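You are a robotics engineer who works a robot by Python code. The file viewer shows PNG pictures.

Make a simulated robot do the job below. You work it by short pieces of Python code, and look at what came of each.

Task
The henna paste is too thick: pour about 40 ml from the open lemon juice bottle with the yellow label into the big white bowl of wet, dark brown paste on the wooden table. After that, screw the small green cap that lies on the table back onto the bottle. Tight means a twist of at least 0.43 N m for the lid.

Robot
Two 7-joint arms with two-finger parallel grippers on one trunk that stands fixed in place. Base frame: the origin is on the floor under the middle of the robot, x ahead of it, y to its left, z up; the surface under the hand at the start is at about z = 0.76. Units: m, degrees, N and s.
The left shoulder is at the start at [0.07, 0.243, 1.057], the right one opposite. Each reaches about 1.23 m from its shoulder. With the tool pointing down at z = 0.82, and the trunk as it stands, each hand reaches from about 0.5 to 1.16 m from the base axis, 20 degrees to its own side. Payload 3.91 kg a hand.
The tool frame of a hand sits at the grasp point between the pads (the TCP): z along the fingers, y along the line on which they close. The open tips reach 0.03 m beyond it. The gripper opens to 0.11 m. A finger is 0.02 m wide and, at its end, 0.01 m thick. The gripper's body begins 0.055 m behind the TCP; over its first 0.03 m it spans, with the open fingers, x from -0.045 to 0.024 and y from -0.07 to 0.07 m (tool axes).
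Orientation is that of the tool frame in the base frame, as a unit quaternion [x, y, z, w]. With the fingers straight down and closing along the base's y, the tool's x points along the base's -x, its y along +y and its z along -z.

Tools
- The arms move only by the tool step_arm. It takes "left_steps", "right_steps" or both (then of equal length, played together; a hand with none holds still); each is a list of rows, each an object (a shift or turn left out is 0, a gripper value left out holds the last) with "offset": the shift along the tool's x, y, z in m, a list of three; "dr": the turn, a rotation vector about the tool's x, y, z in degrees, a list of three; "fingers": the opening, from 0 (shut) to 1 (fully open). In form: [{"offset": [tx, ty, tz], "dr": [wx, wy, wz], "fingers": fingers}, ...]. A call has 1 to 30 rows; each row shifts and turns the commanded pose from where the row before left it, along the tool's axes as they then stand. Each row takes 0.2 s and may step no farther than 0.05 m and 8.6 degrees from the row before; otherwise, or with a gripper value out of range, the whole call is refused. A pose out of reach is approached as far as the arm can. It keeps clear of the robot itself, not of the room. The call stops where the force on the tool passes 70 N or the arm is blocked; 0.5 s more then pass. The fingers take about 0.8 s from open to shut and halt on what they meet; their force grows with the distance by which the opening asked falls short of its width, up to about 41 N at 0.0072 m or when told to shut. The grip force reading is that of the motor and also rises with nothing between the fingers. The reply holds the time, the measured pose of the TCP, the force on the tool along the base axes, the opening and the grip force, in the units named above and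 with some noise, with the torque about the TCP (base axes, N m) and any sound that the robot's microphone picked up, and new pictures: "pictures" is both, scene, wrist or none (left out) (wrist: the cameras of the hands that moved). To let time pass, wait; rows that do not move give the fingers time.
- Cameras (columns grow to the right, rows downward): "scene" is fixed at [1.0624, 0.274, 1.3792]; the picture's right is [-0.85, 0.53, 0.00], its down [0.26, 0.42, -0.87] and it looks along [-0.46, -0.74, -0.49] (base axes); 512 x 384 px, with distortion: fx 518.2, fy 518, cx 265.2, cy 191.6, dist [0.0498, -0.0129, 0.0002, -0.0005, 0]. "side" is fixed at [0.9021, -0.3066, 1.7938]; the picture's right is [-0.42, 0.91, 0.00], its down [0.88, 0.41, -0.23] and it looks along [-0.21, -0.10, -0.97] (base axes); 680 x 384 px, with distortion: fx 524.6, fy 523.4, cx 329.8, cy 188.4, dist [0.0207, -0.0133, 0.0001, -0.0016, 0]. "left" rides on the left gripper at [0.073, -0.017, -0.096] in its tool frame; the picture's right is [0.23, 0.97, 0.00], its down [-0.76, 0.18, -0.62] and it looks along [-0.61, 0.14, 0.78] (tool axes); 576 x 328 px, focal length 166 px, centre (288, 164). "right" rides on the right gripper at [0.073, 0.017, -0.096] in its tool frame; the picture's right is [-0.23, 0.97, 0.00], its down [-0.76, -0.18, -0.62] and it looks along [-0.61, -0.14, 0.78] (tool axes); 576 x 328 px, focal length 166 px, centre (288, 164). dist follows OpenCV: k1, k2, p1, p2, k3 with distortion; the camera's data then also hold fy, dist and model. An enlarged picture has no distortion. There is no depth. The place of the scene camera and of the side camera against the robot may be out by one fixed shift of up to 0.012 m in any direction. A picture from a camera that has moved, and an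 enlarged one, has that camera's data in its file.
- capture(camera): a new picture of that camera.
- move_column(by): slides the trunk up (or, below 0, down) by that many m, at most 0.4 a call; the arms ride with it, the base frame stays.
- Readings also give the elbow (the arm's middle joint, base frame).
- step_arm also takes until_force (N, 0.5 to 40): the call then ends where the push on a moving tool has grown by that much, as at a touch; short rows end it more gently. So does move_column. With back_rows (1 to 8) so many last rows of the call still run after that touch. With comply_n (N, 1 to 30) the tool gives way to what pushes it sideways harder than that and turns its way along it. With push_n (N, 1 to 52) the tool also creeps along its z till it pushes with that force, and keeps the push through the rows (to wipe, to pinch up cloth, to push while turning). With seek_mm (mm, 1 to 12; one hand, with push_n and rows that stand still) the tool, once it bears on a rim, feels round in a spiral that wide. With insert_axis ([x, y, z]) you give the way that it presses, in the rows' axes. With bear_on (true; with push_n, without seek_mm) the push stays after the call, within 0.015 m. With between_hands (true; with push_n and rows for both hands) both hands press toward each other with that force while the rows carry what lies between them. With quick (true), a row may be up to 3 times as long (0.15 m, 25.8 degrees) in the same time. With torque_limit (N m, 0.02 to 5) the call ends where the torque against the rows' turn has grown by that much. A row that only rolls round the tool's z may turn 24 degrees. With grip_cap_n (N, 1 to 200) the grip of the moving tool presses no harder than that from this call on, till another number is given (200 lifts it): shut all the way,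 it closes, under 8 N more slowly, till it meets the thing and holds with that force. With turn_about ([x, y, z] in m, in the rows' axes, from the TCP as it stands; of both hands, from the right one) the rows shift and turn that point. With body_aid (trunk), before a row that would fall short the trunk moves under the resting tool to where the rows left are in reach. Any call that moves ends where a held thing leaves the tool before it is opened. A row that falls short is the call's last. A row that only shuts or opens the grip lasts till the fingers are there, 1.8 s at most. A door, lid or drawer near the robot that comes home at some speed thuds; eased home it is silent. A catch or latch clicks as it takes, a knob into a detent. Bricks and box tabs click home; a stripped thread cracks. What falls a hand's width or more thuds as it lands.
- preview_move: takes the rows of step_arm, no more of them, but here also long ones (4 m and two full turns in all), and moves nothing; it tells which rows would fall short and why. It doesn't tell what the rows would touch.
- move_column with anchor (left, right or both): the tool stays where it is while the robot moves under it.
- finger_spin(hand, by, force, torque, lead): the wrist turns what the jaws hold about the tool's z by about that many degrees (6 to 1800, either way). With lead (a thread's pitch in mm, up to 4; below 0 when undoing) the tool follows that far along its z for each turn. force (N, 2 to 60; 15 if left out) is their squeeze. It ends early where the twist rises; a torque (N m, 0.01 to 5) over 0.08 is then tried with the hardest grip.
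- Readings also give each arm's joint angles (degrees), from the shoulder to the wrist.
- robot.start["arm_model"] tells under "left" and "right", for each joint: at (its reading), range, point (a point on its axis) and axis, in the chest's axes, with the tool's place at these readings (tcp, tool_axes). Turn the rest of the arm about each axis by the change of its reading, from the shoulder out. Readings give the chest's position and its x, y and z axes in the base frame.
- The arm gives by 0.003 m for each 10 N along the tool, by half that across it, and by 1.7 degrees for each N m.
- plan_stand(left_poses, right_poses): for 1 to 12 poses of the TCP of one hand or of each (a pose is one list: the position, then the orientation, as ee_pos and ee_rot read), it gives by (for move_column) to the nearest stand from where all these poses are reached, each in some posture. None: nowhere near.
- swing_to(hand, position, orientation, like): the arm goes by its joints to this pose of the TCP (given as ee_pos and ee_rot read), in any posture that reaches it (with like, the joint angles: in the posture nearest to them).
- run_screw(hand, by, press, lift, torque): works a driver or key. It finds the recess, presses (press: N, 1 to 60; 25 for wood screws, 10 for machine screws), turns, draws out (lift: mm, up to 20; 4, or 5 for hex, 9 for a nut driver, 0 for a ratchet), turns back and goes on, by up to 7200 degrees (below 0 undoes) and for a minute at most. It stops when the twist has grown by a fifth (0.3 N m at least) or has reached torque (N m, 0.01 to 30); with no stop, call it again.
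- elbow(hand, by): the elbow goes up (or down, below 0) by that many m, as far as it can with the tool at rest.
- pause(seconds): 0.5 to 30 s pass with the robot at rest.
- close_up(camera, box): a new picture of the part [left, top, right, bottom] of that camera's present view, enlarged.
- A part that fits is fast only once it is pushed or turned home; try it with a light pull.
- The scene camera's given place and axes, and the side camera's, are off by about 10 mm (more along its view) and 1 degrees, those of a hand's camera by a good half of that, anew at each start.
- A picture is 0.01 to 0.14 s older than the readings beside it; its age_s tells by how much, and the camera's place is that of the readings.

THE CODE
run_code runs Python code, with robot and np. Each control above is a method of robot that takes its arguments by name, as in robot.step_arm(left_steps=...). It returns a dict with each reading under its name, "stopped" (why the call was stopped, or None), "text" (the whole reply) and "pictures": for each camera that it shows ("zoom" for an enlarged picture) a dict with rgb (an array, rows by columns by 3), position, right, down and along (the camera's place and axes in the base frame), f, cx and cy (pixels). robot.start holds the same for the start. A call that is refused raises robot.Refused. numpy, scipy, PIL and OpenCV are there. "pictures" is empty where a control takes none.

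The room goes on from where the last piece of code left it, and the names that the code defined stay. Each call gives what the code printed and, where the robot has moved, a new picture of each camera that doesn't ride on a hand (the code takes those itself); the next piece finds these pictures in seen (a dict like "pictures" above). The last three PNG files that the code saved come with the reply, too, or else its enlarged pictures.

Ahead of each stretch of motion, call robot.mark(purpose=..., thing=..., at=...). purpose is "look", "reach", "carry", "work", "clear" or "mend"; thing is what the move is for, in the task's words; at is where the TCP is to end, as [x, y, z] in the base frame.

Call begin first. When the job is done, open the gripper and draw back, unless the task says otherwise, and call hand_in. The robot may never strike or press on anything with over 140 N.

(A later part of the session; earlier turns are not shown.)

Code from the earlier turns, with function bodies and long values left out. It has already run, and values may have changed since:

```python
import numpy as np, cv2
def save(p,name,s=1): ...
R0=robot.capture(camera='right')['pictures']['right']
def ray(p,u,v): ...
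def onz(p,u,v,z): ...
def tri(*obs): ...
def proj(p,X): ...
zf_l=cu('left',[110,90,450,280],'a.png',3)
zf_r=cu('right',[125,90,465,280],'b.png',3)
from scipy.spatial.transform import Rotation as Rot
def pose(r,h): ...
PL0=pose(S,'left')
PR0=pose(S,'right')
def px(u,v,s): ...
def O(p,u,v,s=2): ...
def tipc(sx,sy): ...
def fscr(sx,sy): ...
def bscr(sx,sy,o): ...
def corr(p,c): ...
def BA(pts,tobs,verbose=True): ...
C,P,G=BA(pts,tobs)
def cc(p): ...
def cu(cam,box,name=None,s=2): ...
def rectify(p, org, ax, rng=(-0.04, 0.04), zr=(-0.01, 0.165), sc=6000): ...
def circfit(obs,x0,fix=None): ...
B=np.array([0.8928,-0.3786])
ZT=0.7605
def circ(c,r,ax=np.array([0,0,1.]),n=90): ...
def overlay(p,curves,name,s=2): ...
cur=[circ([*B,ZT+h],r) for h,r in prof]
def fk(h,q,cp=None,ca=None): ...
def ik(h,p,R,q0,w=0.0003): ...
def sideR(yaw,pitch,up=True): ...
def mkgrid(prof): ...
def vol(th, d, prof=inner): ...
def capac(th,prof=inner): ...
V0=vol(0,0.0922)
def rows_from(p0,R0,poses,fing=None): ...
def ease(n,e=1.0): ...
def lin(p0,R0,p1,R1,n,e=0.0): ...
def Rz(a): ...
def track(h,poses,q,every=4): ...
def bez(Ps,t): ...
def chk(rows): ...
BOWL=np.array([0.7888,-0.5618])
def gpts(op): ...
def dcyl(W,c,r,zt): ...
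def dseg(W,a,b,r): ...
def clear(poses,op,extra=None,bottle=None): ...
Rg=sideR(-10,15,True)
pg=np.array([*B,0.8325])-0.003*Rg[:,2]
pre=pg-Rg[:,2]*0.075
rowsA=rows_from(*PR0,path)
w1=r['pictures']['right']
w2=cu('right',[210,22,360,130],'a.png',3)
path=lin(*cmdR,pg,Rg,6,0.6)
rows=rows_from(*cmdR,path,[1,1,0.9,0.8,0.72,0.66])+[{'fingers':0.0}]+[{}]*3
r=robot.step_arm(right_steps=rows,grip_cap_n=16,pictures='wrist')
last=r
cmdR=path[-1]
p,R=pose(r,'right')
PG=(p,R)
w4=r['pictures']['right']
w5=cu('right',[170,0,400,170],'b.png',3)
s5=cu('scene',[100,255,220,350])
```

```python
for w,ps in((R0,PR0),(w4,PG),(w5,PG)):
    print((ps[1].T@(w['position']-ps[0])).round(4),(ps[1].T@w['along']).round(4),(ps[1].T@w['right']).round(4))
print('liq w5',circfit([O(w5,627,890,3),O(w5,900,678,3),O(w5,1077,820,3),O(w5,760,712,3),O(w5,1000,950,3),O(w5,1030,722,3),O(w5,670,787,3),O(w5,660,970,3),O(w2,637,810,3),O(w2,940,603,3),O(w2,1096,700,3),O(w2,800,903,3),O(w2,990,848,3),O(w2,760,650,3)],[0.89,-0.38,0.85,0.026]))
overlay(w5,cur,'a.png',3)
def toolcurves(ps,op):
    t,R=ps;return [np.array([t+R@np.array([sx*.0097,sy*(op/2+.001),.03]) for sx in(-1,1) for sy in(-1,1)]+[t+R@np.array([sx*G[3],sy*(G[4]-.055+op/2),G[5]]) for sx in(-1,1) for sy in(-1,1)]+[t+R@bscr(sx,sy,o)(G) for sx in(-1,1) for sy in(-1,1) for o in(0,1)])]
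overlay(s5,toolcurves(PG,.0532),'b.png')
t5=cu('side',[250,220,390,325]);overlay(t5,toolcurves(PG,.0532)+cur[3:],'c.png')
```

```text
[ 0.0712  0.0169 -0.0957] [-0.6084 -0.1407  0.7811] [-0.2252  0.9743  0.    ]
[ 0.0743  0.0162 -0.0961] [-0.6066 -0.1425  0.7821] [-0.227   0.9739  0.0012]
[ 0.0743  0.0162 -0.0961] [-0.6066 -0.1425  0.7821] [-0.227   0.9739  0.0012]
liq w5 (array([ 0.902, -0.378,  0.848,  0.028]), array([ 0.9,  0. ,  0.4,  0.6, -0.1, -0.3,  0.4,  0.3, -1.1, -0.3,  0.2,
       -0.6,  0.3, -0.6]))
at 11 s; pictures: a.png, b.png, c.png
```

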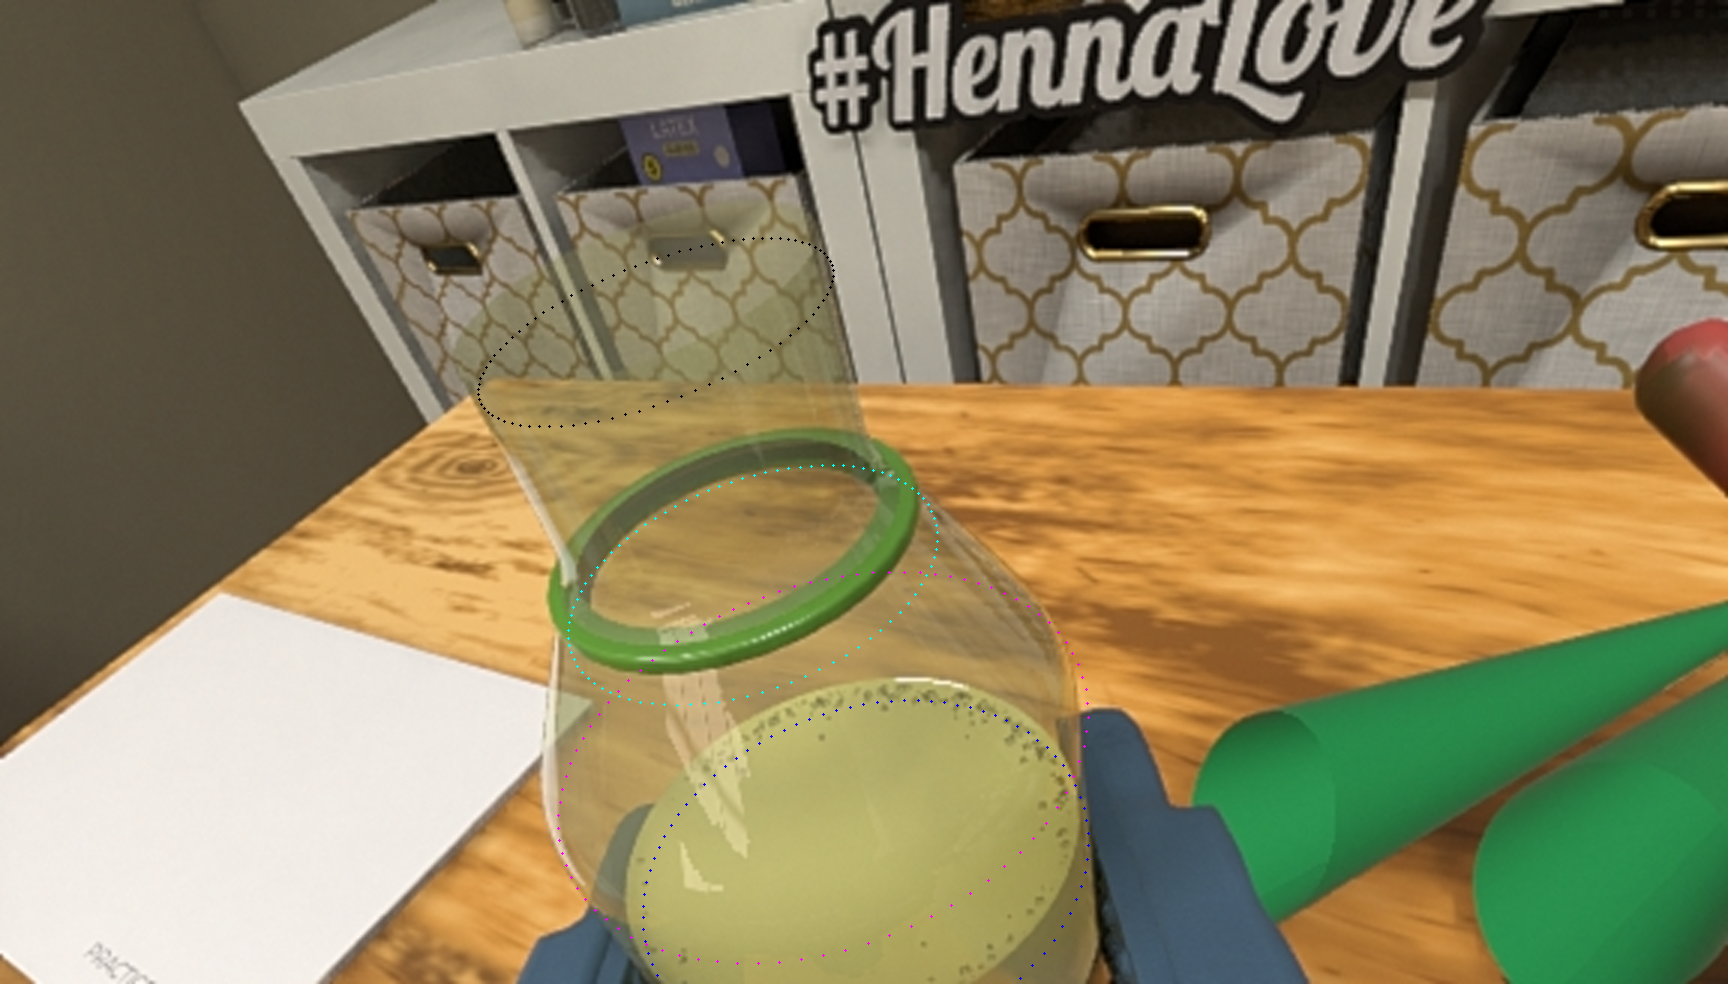

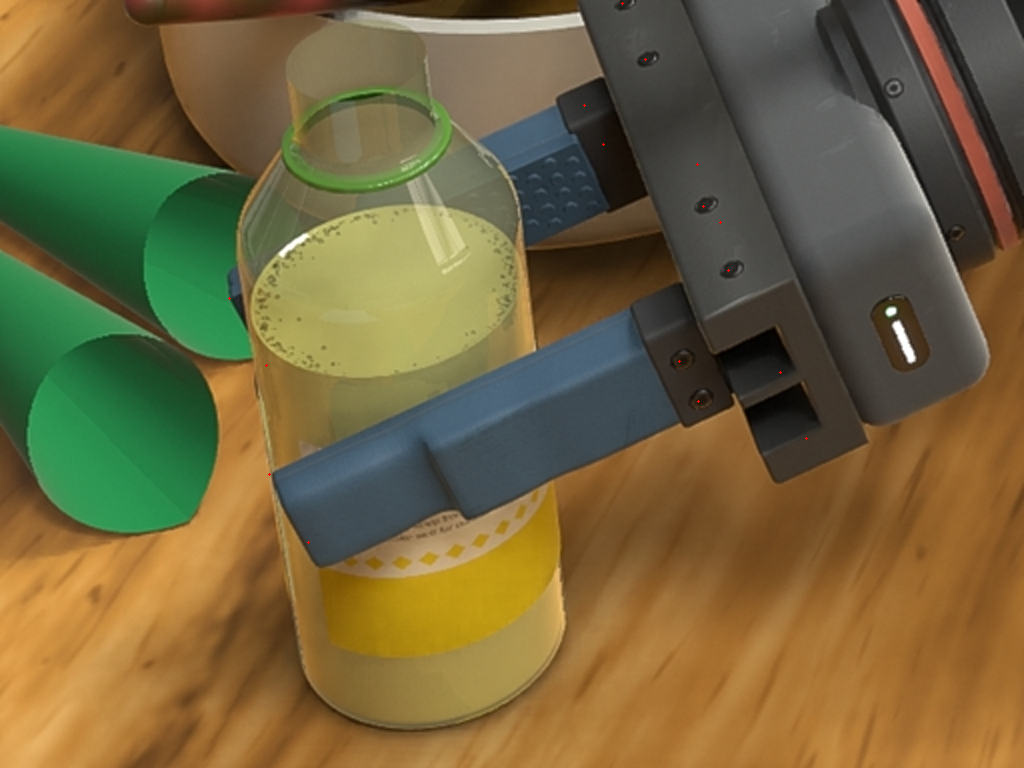

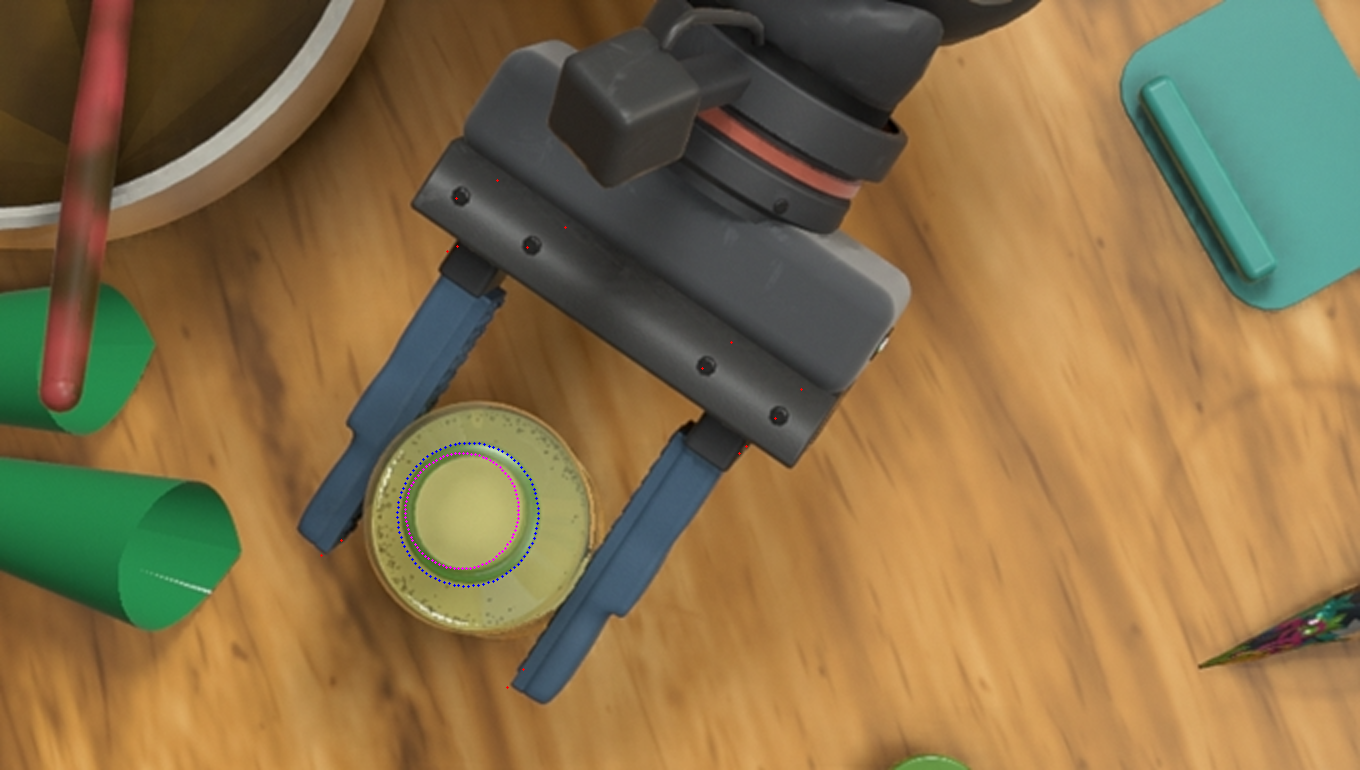

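```python
HE={}
for h,w,ps in(('right',zf_r,PR0),('left',zf_l,PL0)):
    q=corr(w,C[h]);HE[h]=(ps[1].T@(q['position']-ps[0]),ps[1].T@np.c_[q['right'],q['down'],q['along']])
print(HE)
def cc(p):
    if 'tool' in p:
        t,R=p['tool'];a,M=HE[p['cam']];q=dict(p);q['position']=t+R@a;q['right'],q['down'],q['along']=(R@M).T;return q
    return corr(p,C[p['cam']])
def cu(cam,box,name=None,s=2):
    z=robot.close_up(camera=cam,box=[float(b) for b in box])['pictures']['zoom'] if box is not None else robot.capture(camera=cam)['pictures'][cam]
    z['cam']=cam
    if cam in HE: z['tool']=pose(last,cam)
    if name: save(z,name,s)
    return z
w4['tool']=PG;w5['tool']=PG
overlay(w5,cur,'a.png',3)
# bottle in tool frame
bo=PG[1].T@(np.array([*B,ZT])-PG[0]);ba=PG[1].T@np.array([0,0,1.]);print(bo,ba)
outer=[(0,.027),(.03,.027),(.06,.027),(.09,.027),(.108,.027),(.129,.016),(.1475,.013)]
bpts=np.concatenate([circ(bo+ba*h,r_,ba,16) for h,r_ in outer])
def tilt(R): return np.degrees(np.arccos((R@ba)[2]))
def lip(p,R):
    a=R@ba;d=np.array([0,0,-1.]);d=d-a*(d@a);d/=max(np.linalg.norm(d),1e-9);return p+R@(bo+ba*.1475)+d*.0125
for psi in (30,45,60,70,75,80,85): print(psi,tilt(Rg@Rz(psi)).round(2),(Rg@Rz(psi)@ba).round(3),lip(np.zeros(3),Rg@Rz(psi)).round(3))
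lipT=(Rg@Rz(80)).T@lip(np.zeros(3),Rg@Rz(80))
def pourpose(psi):
    R=Rg@Rz(psi);L=np.array([0.768,-0.557,np.interp(psi,[0,45,60,75,90],[0.99,0.945,0.925,0.908,0.902])]);return L-R@lipT,R
for psi in (45,60,70,75,82,88): print(psi,pourpose(psi)[0].round(3),clear([pourpose(psi)],.053,bpts))
```

```text
{'right': (array([ 0.07182841,  0.01804407, -0.09342034]), array([[-0.23225464, -0.75744619, -0.61020941],
       [ 0.97263495, -0.17846856, -0.1487549 ],
       [ 0.00375105, -0.62806904,  0.77814732]])), 'left': (array([ 0.07099436, -0.01255299, -0.09358586]), array([[ 0.22732232, -0.76198864, -0.60642099],
       [ 0.97382032,  0.1745879 ,  0.14548038],
       [-0.00493508, -0.623535  ,  0.78172092]]))}
[-0.07175717 -0.00026936  0.02235925] [ 9.65859048e-01  4.80407385e-04 -2.59067689e-01]
30 28.98 [-0.117 -0.47   0.875] [-0.008 -0.045  0.057]
45 43.41 [-0.191 -0.66   0.726] [-0.013 -0.057  0.044]
60 57.78 [-0.269 -0.802  0.533] [-0.019 -0.065  0.028]
70 67.31 [-0.32  -0.865  0.386] [-0.022 -0.068  0.016]
75 72.06 [-0.345 -0.887  0.308] [-0.024 -0.069  0.01 ]
80 76.79 [-0.369 -0.901  0.229] [-0.025 -0.069  0.004]
85 81.49 [-0.392 -0.908  0.148] [-0.026 -0.069 -0.002]
45 [ 0.78  -0.499  0.901] {'table': 0.068, 'bowl': -0.004, 'spat': 0.039, 'rocks': 0.012, 'sponge': 0.112}
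60 [ 0.786 -0.491  0.897] {'table': 0.074, 'bowl': 0.018, 'spat': 0.033, 'rocks': 0.014, 'sponge': 0.108}
70 [ 0.79  -0.489  0.898] {'table': 0.083, 'bowl': 0.021, 'spat': 0.034, 'rocks': 0.024, 'sponge': 0.105}
75 [ 0.791 -0.488  0.898] {'table': 0.089, 'bowl': 0.022, 'spat': 0.033, 'rocks': 0.024, 'sponge': 0.106}
82 [ 0.794 -0.488  0.904] {'table': 0.097, 'bowl': 0.028, 'spat': 0.035, 'rocks': 0.028, 'sponge': 0.113}
88 [ 0.796 -0.489  0.909] {'table': 0.104, 'bowl': 0.033, 'spat': 0.038, 'rocks': 0.033, 'sponge': 0.119}
at 11 s; pictures: a.png
```

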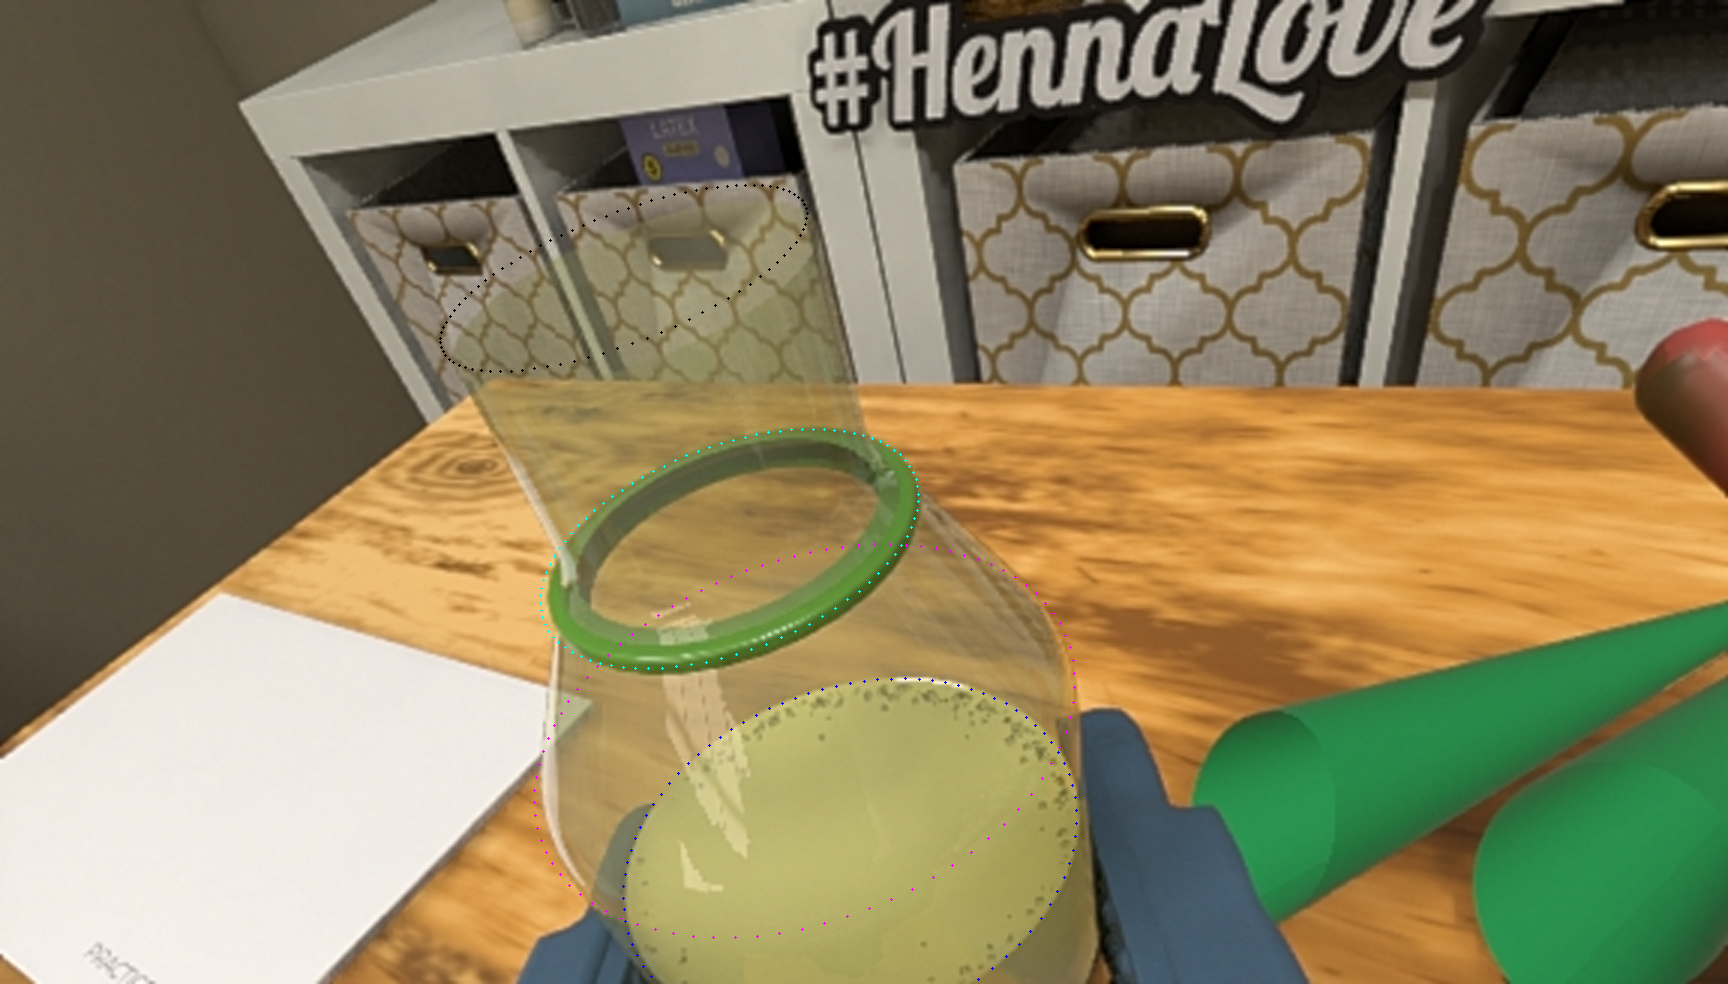

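```python
def pourpose(psi):
    R=Rg@Rz(psi);L=np.array([0.770,-0.557,np.interp(psi,[0,45,60,75,90],[1.02,0.957,0.930,0.908,0.895])]);return L-R@lipT,R
def sm(t): t=np.clip(t,0,1);return t*t*(3-2*t)
pe,Re=pourpose(62)
pathB=[(bez([pg,pg+[0,0,.08],[0.795,-0.41,0.925],pe],t),Rg@Rz(62*np.clip((t-.2)/.8,0,1)**1.4)) for t in ease(22,0.9)]
rowsB=rows_from(*cmdR,pathB);print(chk(rowsB),clear(pathB[3:],.053,bpts))
for p,R in pathB[10:]: print(tilt(R).round(0),np.linalg.norm(lip(p,R)[:2]-BOWL).round(3),end='; ')
print(robot.preview_move(right_steps=rows_from(*cmdR,pathB+[pourpose(75),pourpose(90)]))['text'])
```

```text
(np.float64(0.0133), np.float64(5.67)) {'table': 0.018, 'bowl': 0.022, 'spat': 0.035, 'rocks': 0.019, 'sponge': 0.079}
15.0 0.136; 20.0 0.119; 26.0 0.102; 31.0 0.085; 36.0 0.069; 42.0 0.055; 46.0 0.042; 51.0 0.032; 54.0 0.026; 57.0 0.022; 59.0 0.02; 60.0 0.02; every row is in reach
at 11 s; pictures: scene, side
```

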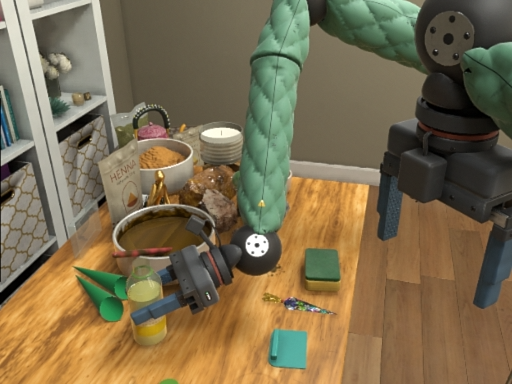

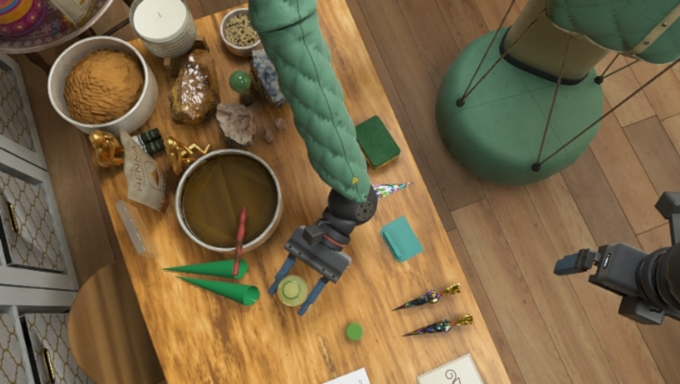

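```python
from scipy.optimize import brentq
inner=[(0.002,0.0258),(0.105,0.0258),(0.112,0.0238),(0.129,0.0125),(0.147,0.0122)]
def surf(ps,V,prof=None):
    prof=inner if prof is None else prof
    p,R=ps;th=tilt(R);a=R@ba;o=p+R@bo
    d=brentq(lambda d:vol(th,d,prof)-V,-0.03,0.16)
    s=np.array([0,0,-1.]);s=s-a*(s@a);s/=np.linalg.norm(s);e=np.cross(a,s)
    hs,rs=mkgrid(prof);hs,rs=hs[::2],rs[::2]
    u=(hs*np.cos(np.radians(th))-d)/np.sin(np.radians(th));m=np.abs(u)<=rs;w=np.sqrt(rs[m]**2-u[m]**2)
    base=o+np.outer(hs[m],a)+np.outer(u[m],s)
    return np.r_[base+np.outer(w,e),base-np.outer(w,e)]
def bcurves(ps,hr=((.1287,.016),(.147,.0128))):
    p,R=ps;return [circ(p+R@(bo+ba*h),r_,R@ba) for h,r_ in hr]
robot.mark(purpose='carry',thing='lemon juice bottle',at=[float(v) for v in pe])
r=robot.step_arm(right_steps=rowsB);last=r;cmdR=pathB[-1]
def rep(r,h): print(r['stopped'],{k[len(h)+1:]:v for k,v in r.items() if k.startswith(h)},[l for l in r['text'].split('\n') if not l.startswith(('left_','right_','chest','trunk','left joints','right joints'))])
rep(r,'right')
r=robot.pause(seconds=2);last=r;rep(r,'right')
ps=pose(r,'right');print('tilt',tilt(ps[1]))
w6=cu('right',[170,10,400,190],'a.png',3)
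overlay(w6,[surf(ps,V0)]+bcurves(ps),'b.png',3)
t6=cu('side',[170,150,330,260]);overlay(t6,[surf(ps,V0)]+bcurves(ps),'c.png')
```

```text
None {'ee_pos': [0.7874, -0.4895, 0.9026], 'ee_rot': [0.64, -0.465, 0.55, -0.268], 'wrist_force': [-0.1, -0.1, -1.9], 'moment': [-0.03, 0.01, 0.01], 'opening': 0.0532, 'grasp_force': 16.7, 'joint angles': [-48.6, 110.4, 29.4, 121.1, -0.3, -51.7, -7.4], 'elbow': [0.2465, -0.7447, 1.1702], "joints allow a turn about the tool's z of": [190.0, -210.0]} ['time_s: 15.7']
None {'ee_pos': [0.7874, -0.4891, 0.9026], 'ee_rot': [0.64, -0.465, 0.55, -0.268], 'wrist_force': [0.6, 0.6, -1.6], 'mean force': [0.02, -0.06, -2.24], 'moment': [-0.04, 0.04, 0.04], 'opening': 0.0532, 'grasp_force': 17.0, 'joint angles': [-48.7, 110.4, 29.4, 121.1, -0.3, -51.8, -7.4], 'elbow': [0.2465, -0.7447, 1.1702]} ['time_s: 17.8']
tilt 59.74135999105253
at 18 s; pictures: scene, side, a.png, b.png, c.png
```

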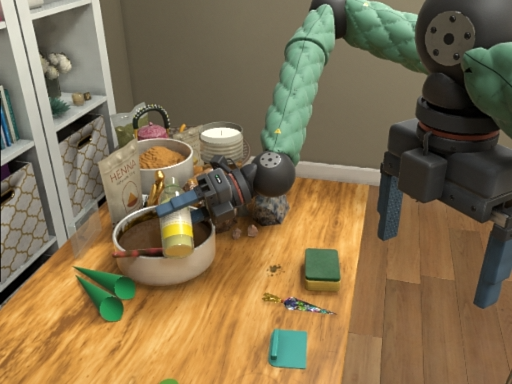

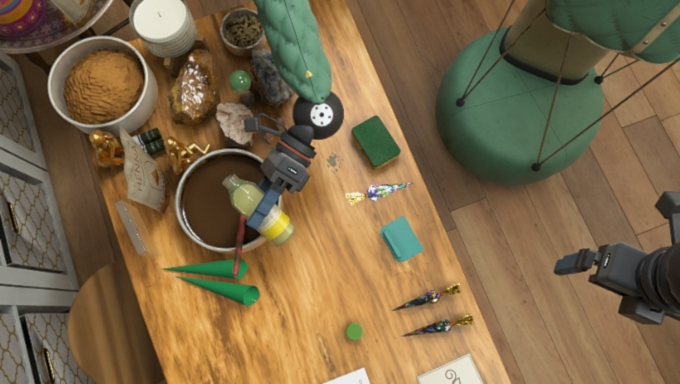

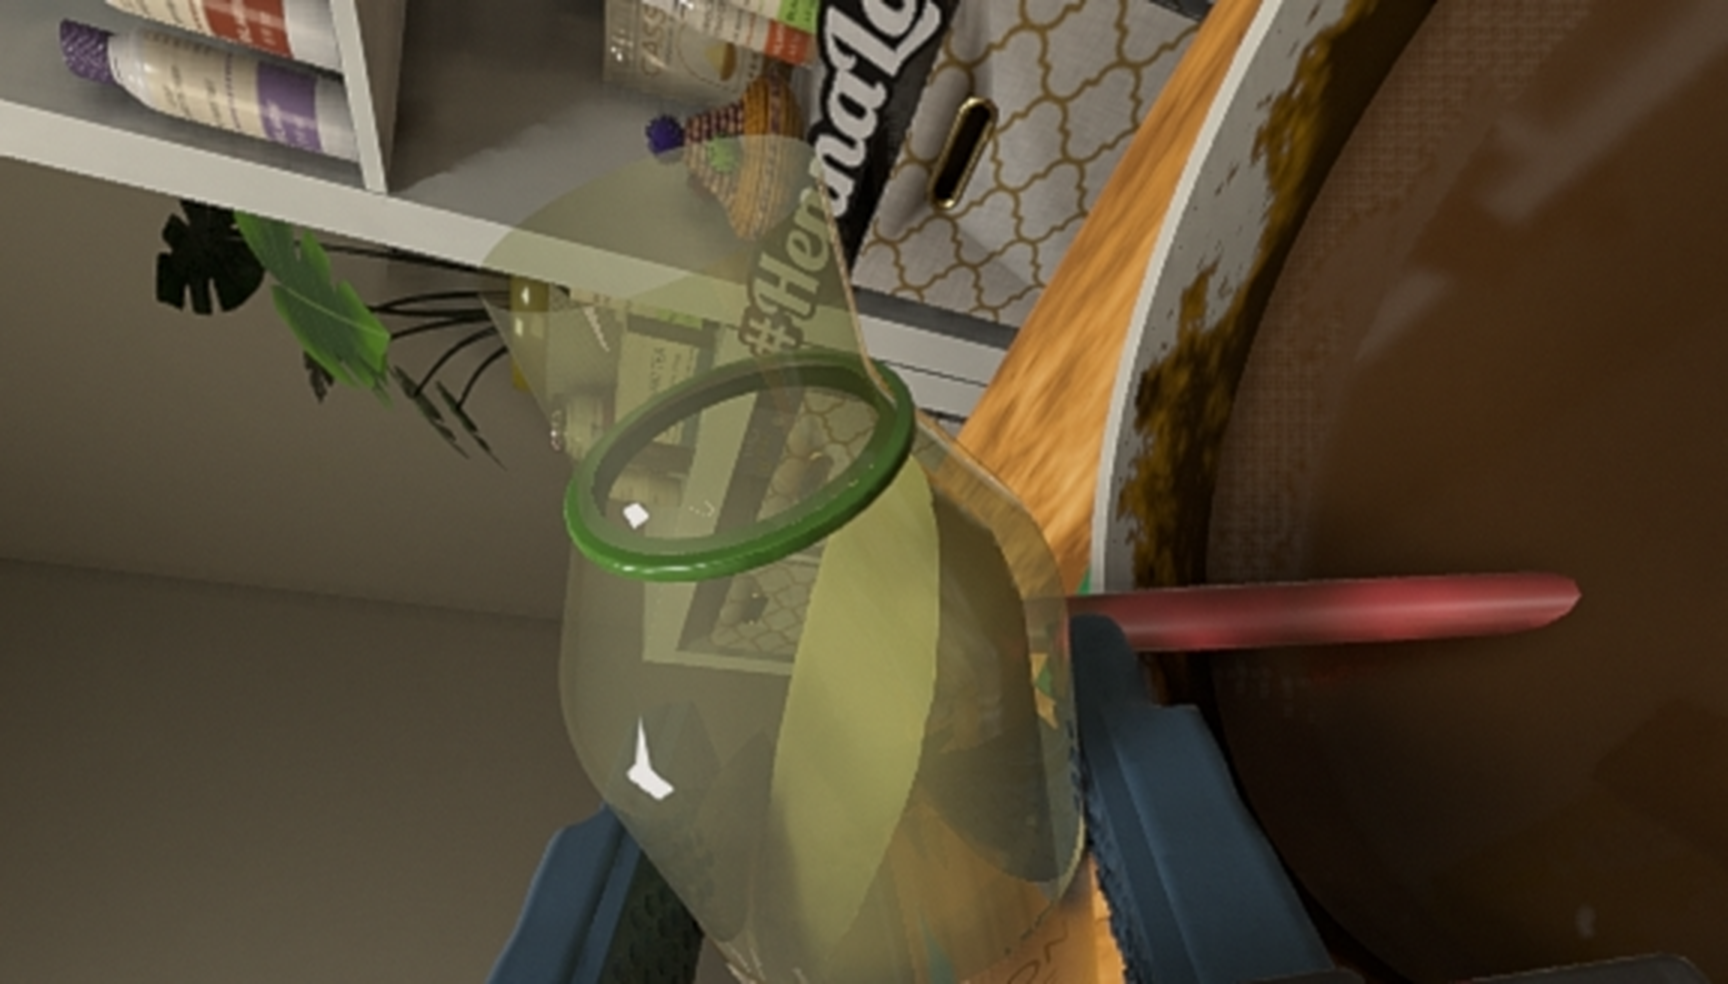

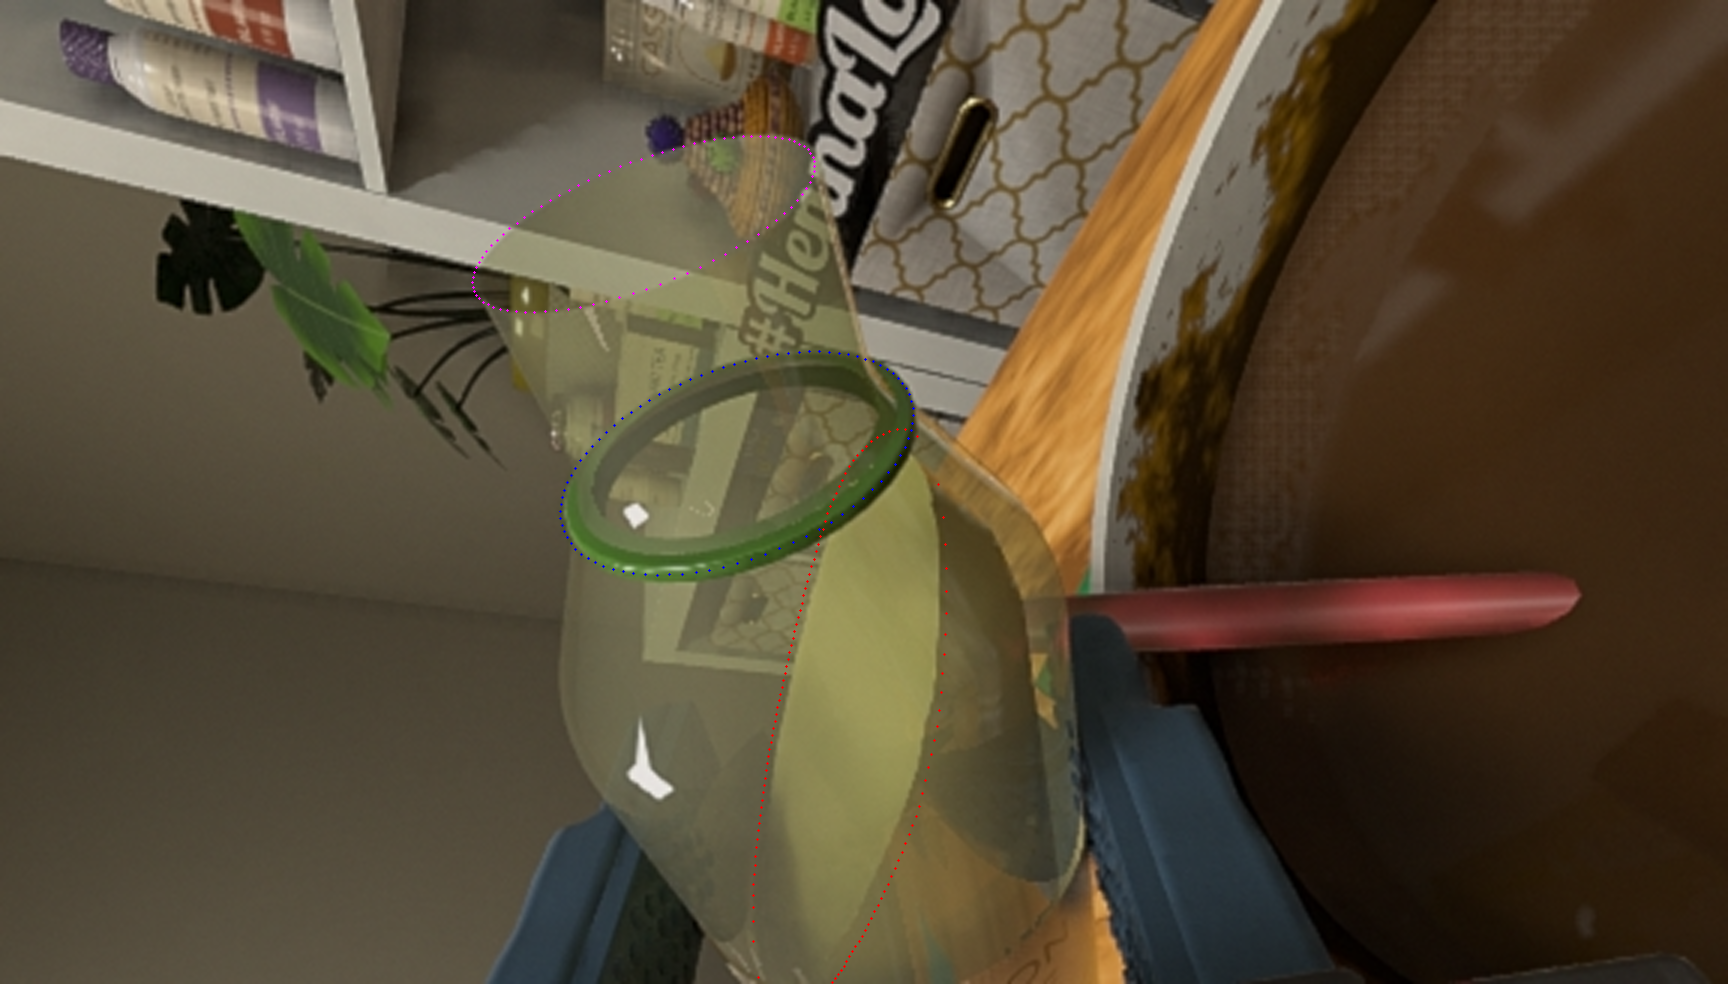

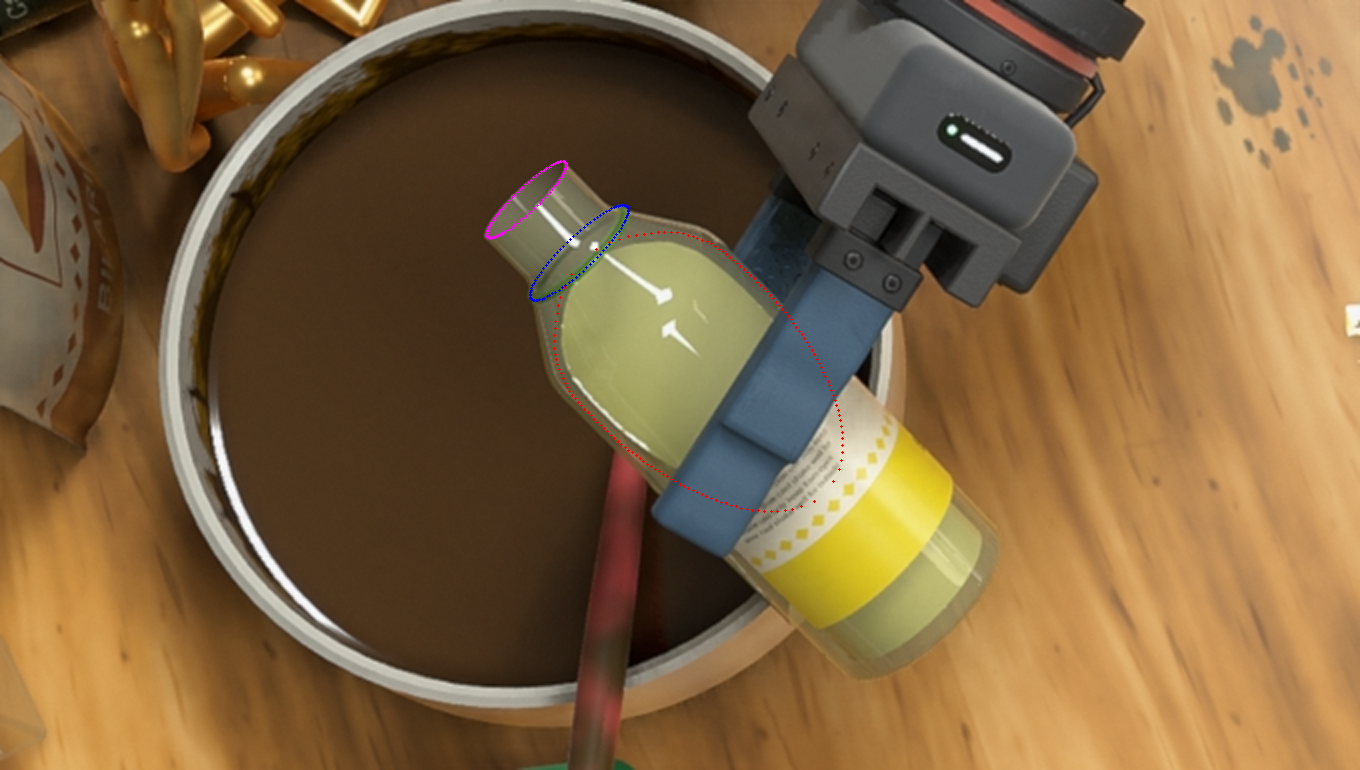

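```python
t7=cu('side',[195,170,325,248],'a.png')
s7=cu('scene',[120,170,240,262],'b.png')
s8=cu('scene',[100,180,240,300],'c.png')
```

```text
at 18 s; pictures: a.png, b.png, c.png
```

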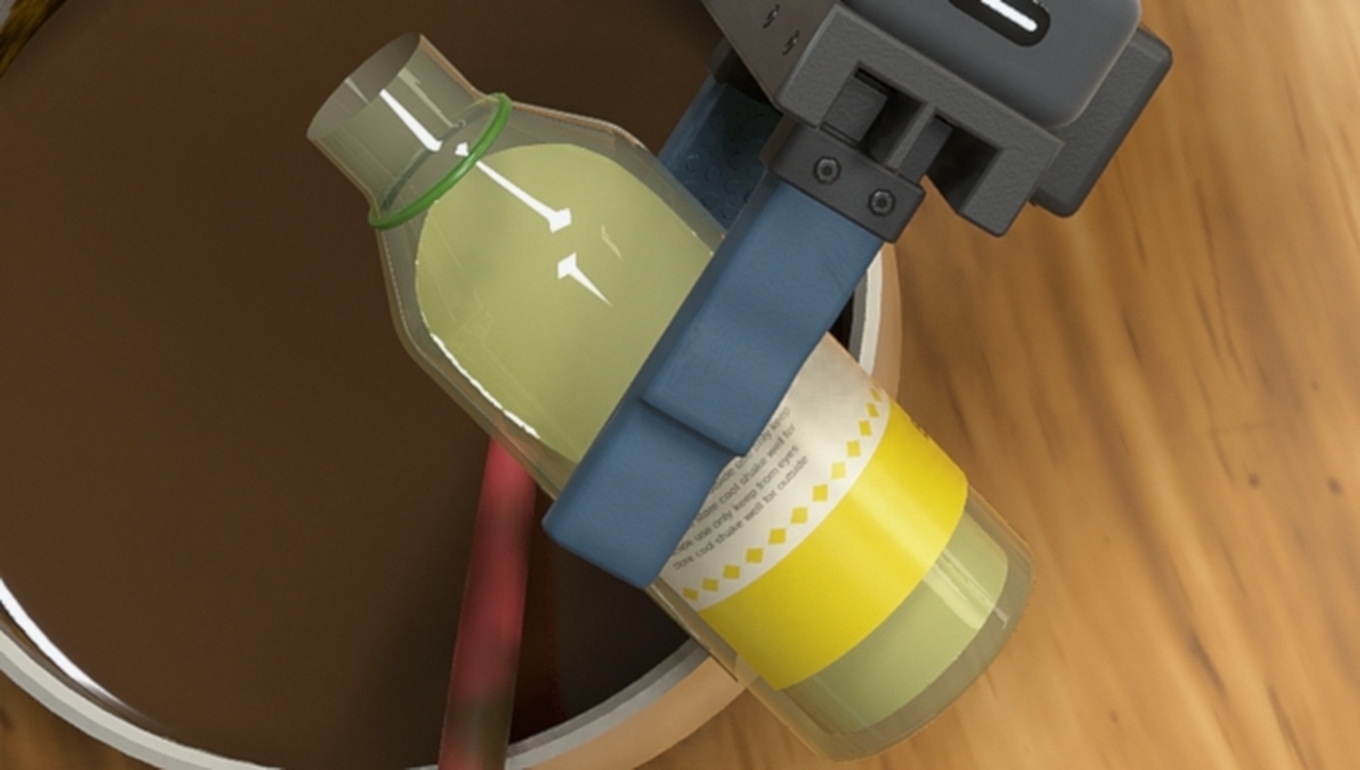

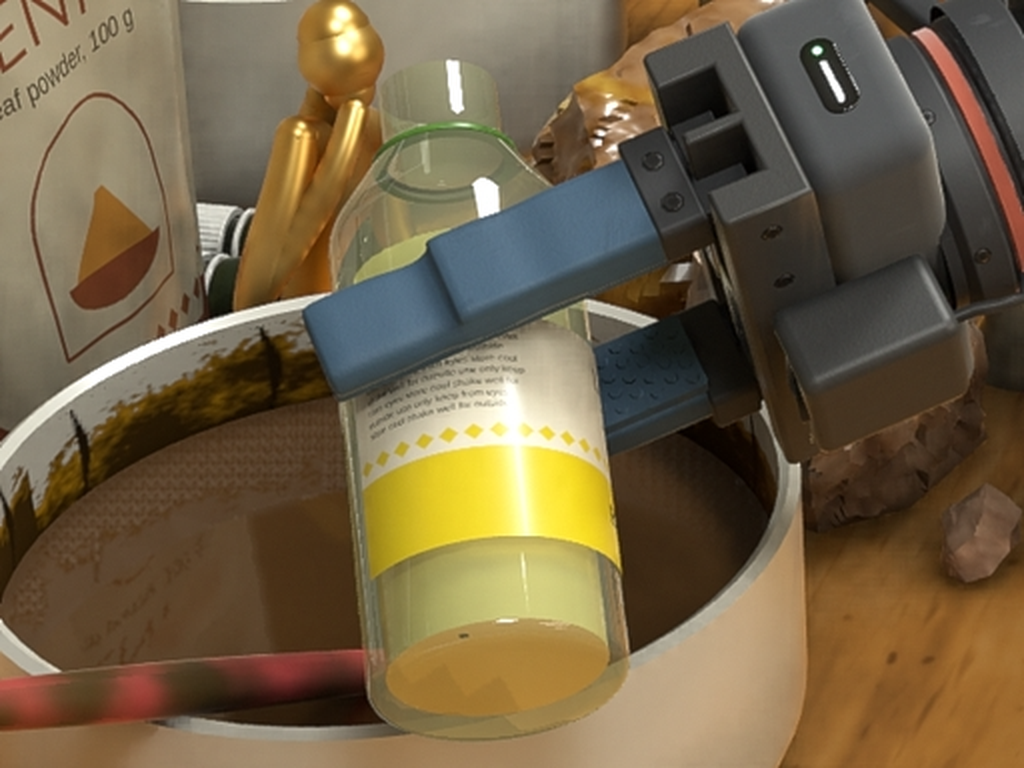

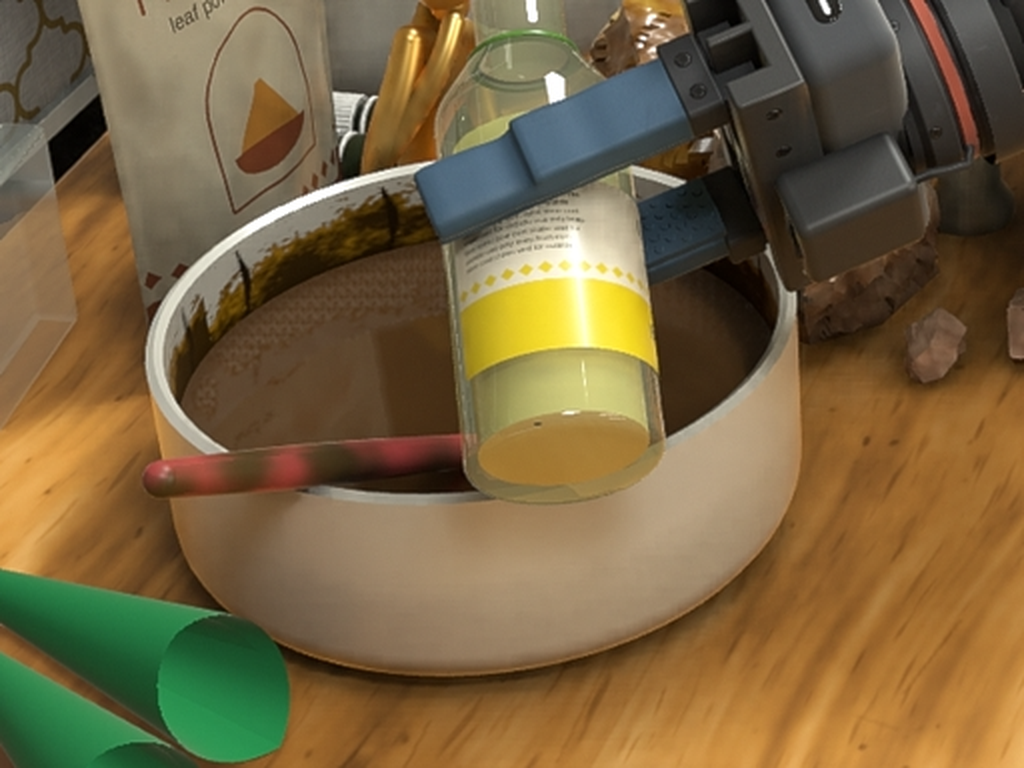

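```python
W0=[]
for i in range(3):
    r=robot.pause(seconds=6);last=r;W0.append(r['right_mean force']);print(r['right_mean force'],r['left_mean force'],tilt(pose(r,'right')[1]))
ps6=ps
def to_hr(W,ps):
    p,R=ps;a=R@ba;v=W-(p+R@bo);h=v@a;return h,np.linalg.norm(v-h*a)
sobs=[O(t7,u,v) for u,v in[(480,160),(510,148),(550,143),(600,157),(650,192),(700,238),(432,207),(420,235),(415,275),(428,325),(470,380),(520,425),(570,460)]]
wobs=[O(w6,u,v,3) for u,v in[(915,462),(932,495),(939,560),(937,650),(925,740),(895,840),(860,920),(826,542),(805,615),(783,700),(773,780)]]
import matplotlib;matplotlib.use('Agg');import matplotlib.pyplot as plt
fig,ax=plt.subplots(3,1,figsize=(10,9))
for a_,z in zip(ax,(0.9105,0.9115,0.9125)):
    for ob,c in((sobs,'b'),(wobs[:7],'r'),(wobs[7:],'m')):
        hr=np.array([to_hr(onz(cc(p),u,v,z),ps6) for p,u,v in ob]);a_.plot(hr[:,0],hr[:,1],c+'o')
    a_.plot(*np.array(inner).T);a_.set_title(str(z));a_.grid();a_.set_xlim(0.05,0.15)
plt.savefig('a.png')
print('base z',(ps6[0]+ps6[1]@bo)[2])
```

```text
[-0.11, 0.04, -2.21] [-0.03, 0.03, -0.05] 59.74135999105253
[-0.06, -0.04, -2.19] [-0.01, 0.1, 0.08] 59.74135999105253
[0.04, 0.04, -2.32] [-0.02, 0.08, 0.04] 59.74135999105253
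Traceback (most recent call last):
  File "code22", line 10, in <module>
    import matplotlib;matplotlib.use('Agg');import matplotlib.pyplot as plt
    ^^^^^^^^^^^^^^^^^
ModuleNotFoundError: No module named 'matplotlib'
at 36 s; pictures: scene, side
```

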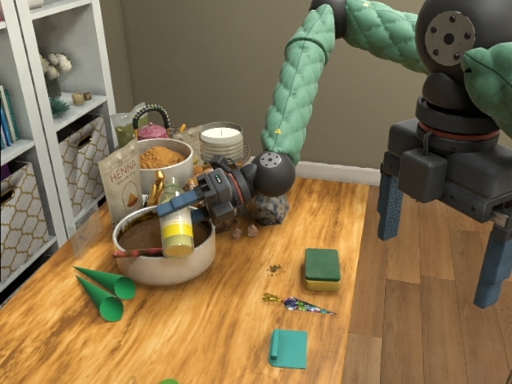

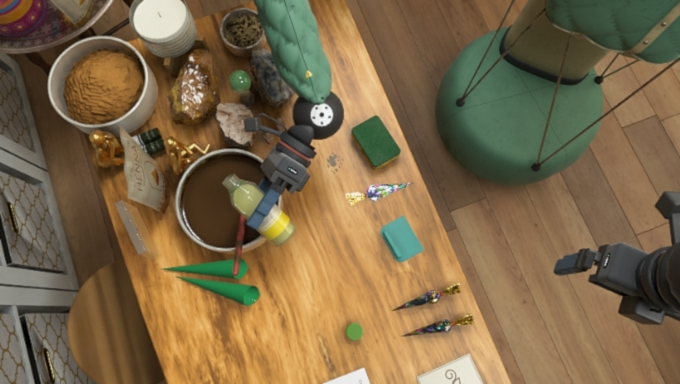

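```python
r=robot.capture(camera='right');print(r.keys(),r['text'])
zb=(ps6[0]+ps6[1]@bo)[2];print('base z',zb)
for z in (0.9075,0.9085,0.9095):
    print(z,'d',z-zb)
    for ob in (sobs[:6],sobs[6:],wobs[:7],wobs[7:]):
        print('  ',[tuple((np.array(to_hr(onz(cc(p),u,v,z),ps6))*1000).round(1).tolist()) for p,u,v in ob])
overlay(s7,bcurves(ps6,((0.0,.0268),(0.005,.0232))),'a.png')
overlay(t7,bcurves(ps6,((0.0,.0268),(0.005,.0232))),'b.png')
```

```text
dict_keys(['stopped', 'text', 'taken', 'pictures']) taken
base z 0.8645801830864607
0.9075 d 0.0429198169135393
   [(118.6, 20.3), (116.6, 21.3), (112.8, 22.9), (105.7, 23.8), (96.3, 23.0), (85.7, 22.3)]
   [(118.6, 20.4), (116.9, 21.5), (113.0, 23.2), (106.0, 24.5), (95.4, 23.9), (85.0, 22.7), (75.8, 21.8)]
   [(113.9, 21.8), (114.3, 18.2), (111.7, 15.5), (106.9, 14.8), (100.5, 15.7), (89.8, 16.2), (77.2, 17.0)]
   [(92.7, 37.0), (81.4, 37.1), (67.1, 37.8), (56.5, 34.1)]
0.9085 d 0.0439198169135393
   [(118.9, 19.3), (116.9, 20.4), (113.0, 22.1), (106.0, 23.2), (96.6, 22.7), (86.0, 22.2)]
   [(118.9, 19.5), (117.1, 20.7), (113.2, 22.5), (106.3, 24.1), (95.7, 23.6), (85.3, 22.8), (76.1, 22.1)]
   [(115.4, 20.1), (115.8, 17.2), (113.3, 15.5), (108.6, 15.8), (102.4, 17.2), (92.0, 17.8), (79.7, 18.6)]
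   [(94.8, 33.8), (83.9, 34.0), (69.9, 34.6), (59.6, 31.2)]
0.9095 d 0.0449198169135393
   [(119.1, 18.3), (117.1, 19.5), (113.3, 21.4), (106.2, 22.7), (96.9, 22.4), (86.3, 22.2)]
   [(119.2, 18.5), (117.4, 19.8), (113.5, 21.9), (106.6, 23.6), (95.9, 23.5), (85.6, 22.8), (76.4, 22.4)]
   [(117.0, 18.5), (117.3, 16.5), (114.9, 15.8), (110.3, 16.9), (104.3, 18.7), (94.2, 19.5), (82.3, 20.1)]
   [(96.9, 30.7), (86.3, 30.8), (72.8, 31.5), (62.7, 28.3)]
at 36 s; pictures: a.png, b.png
```

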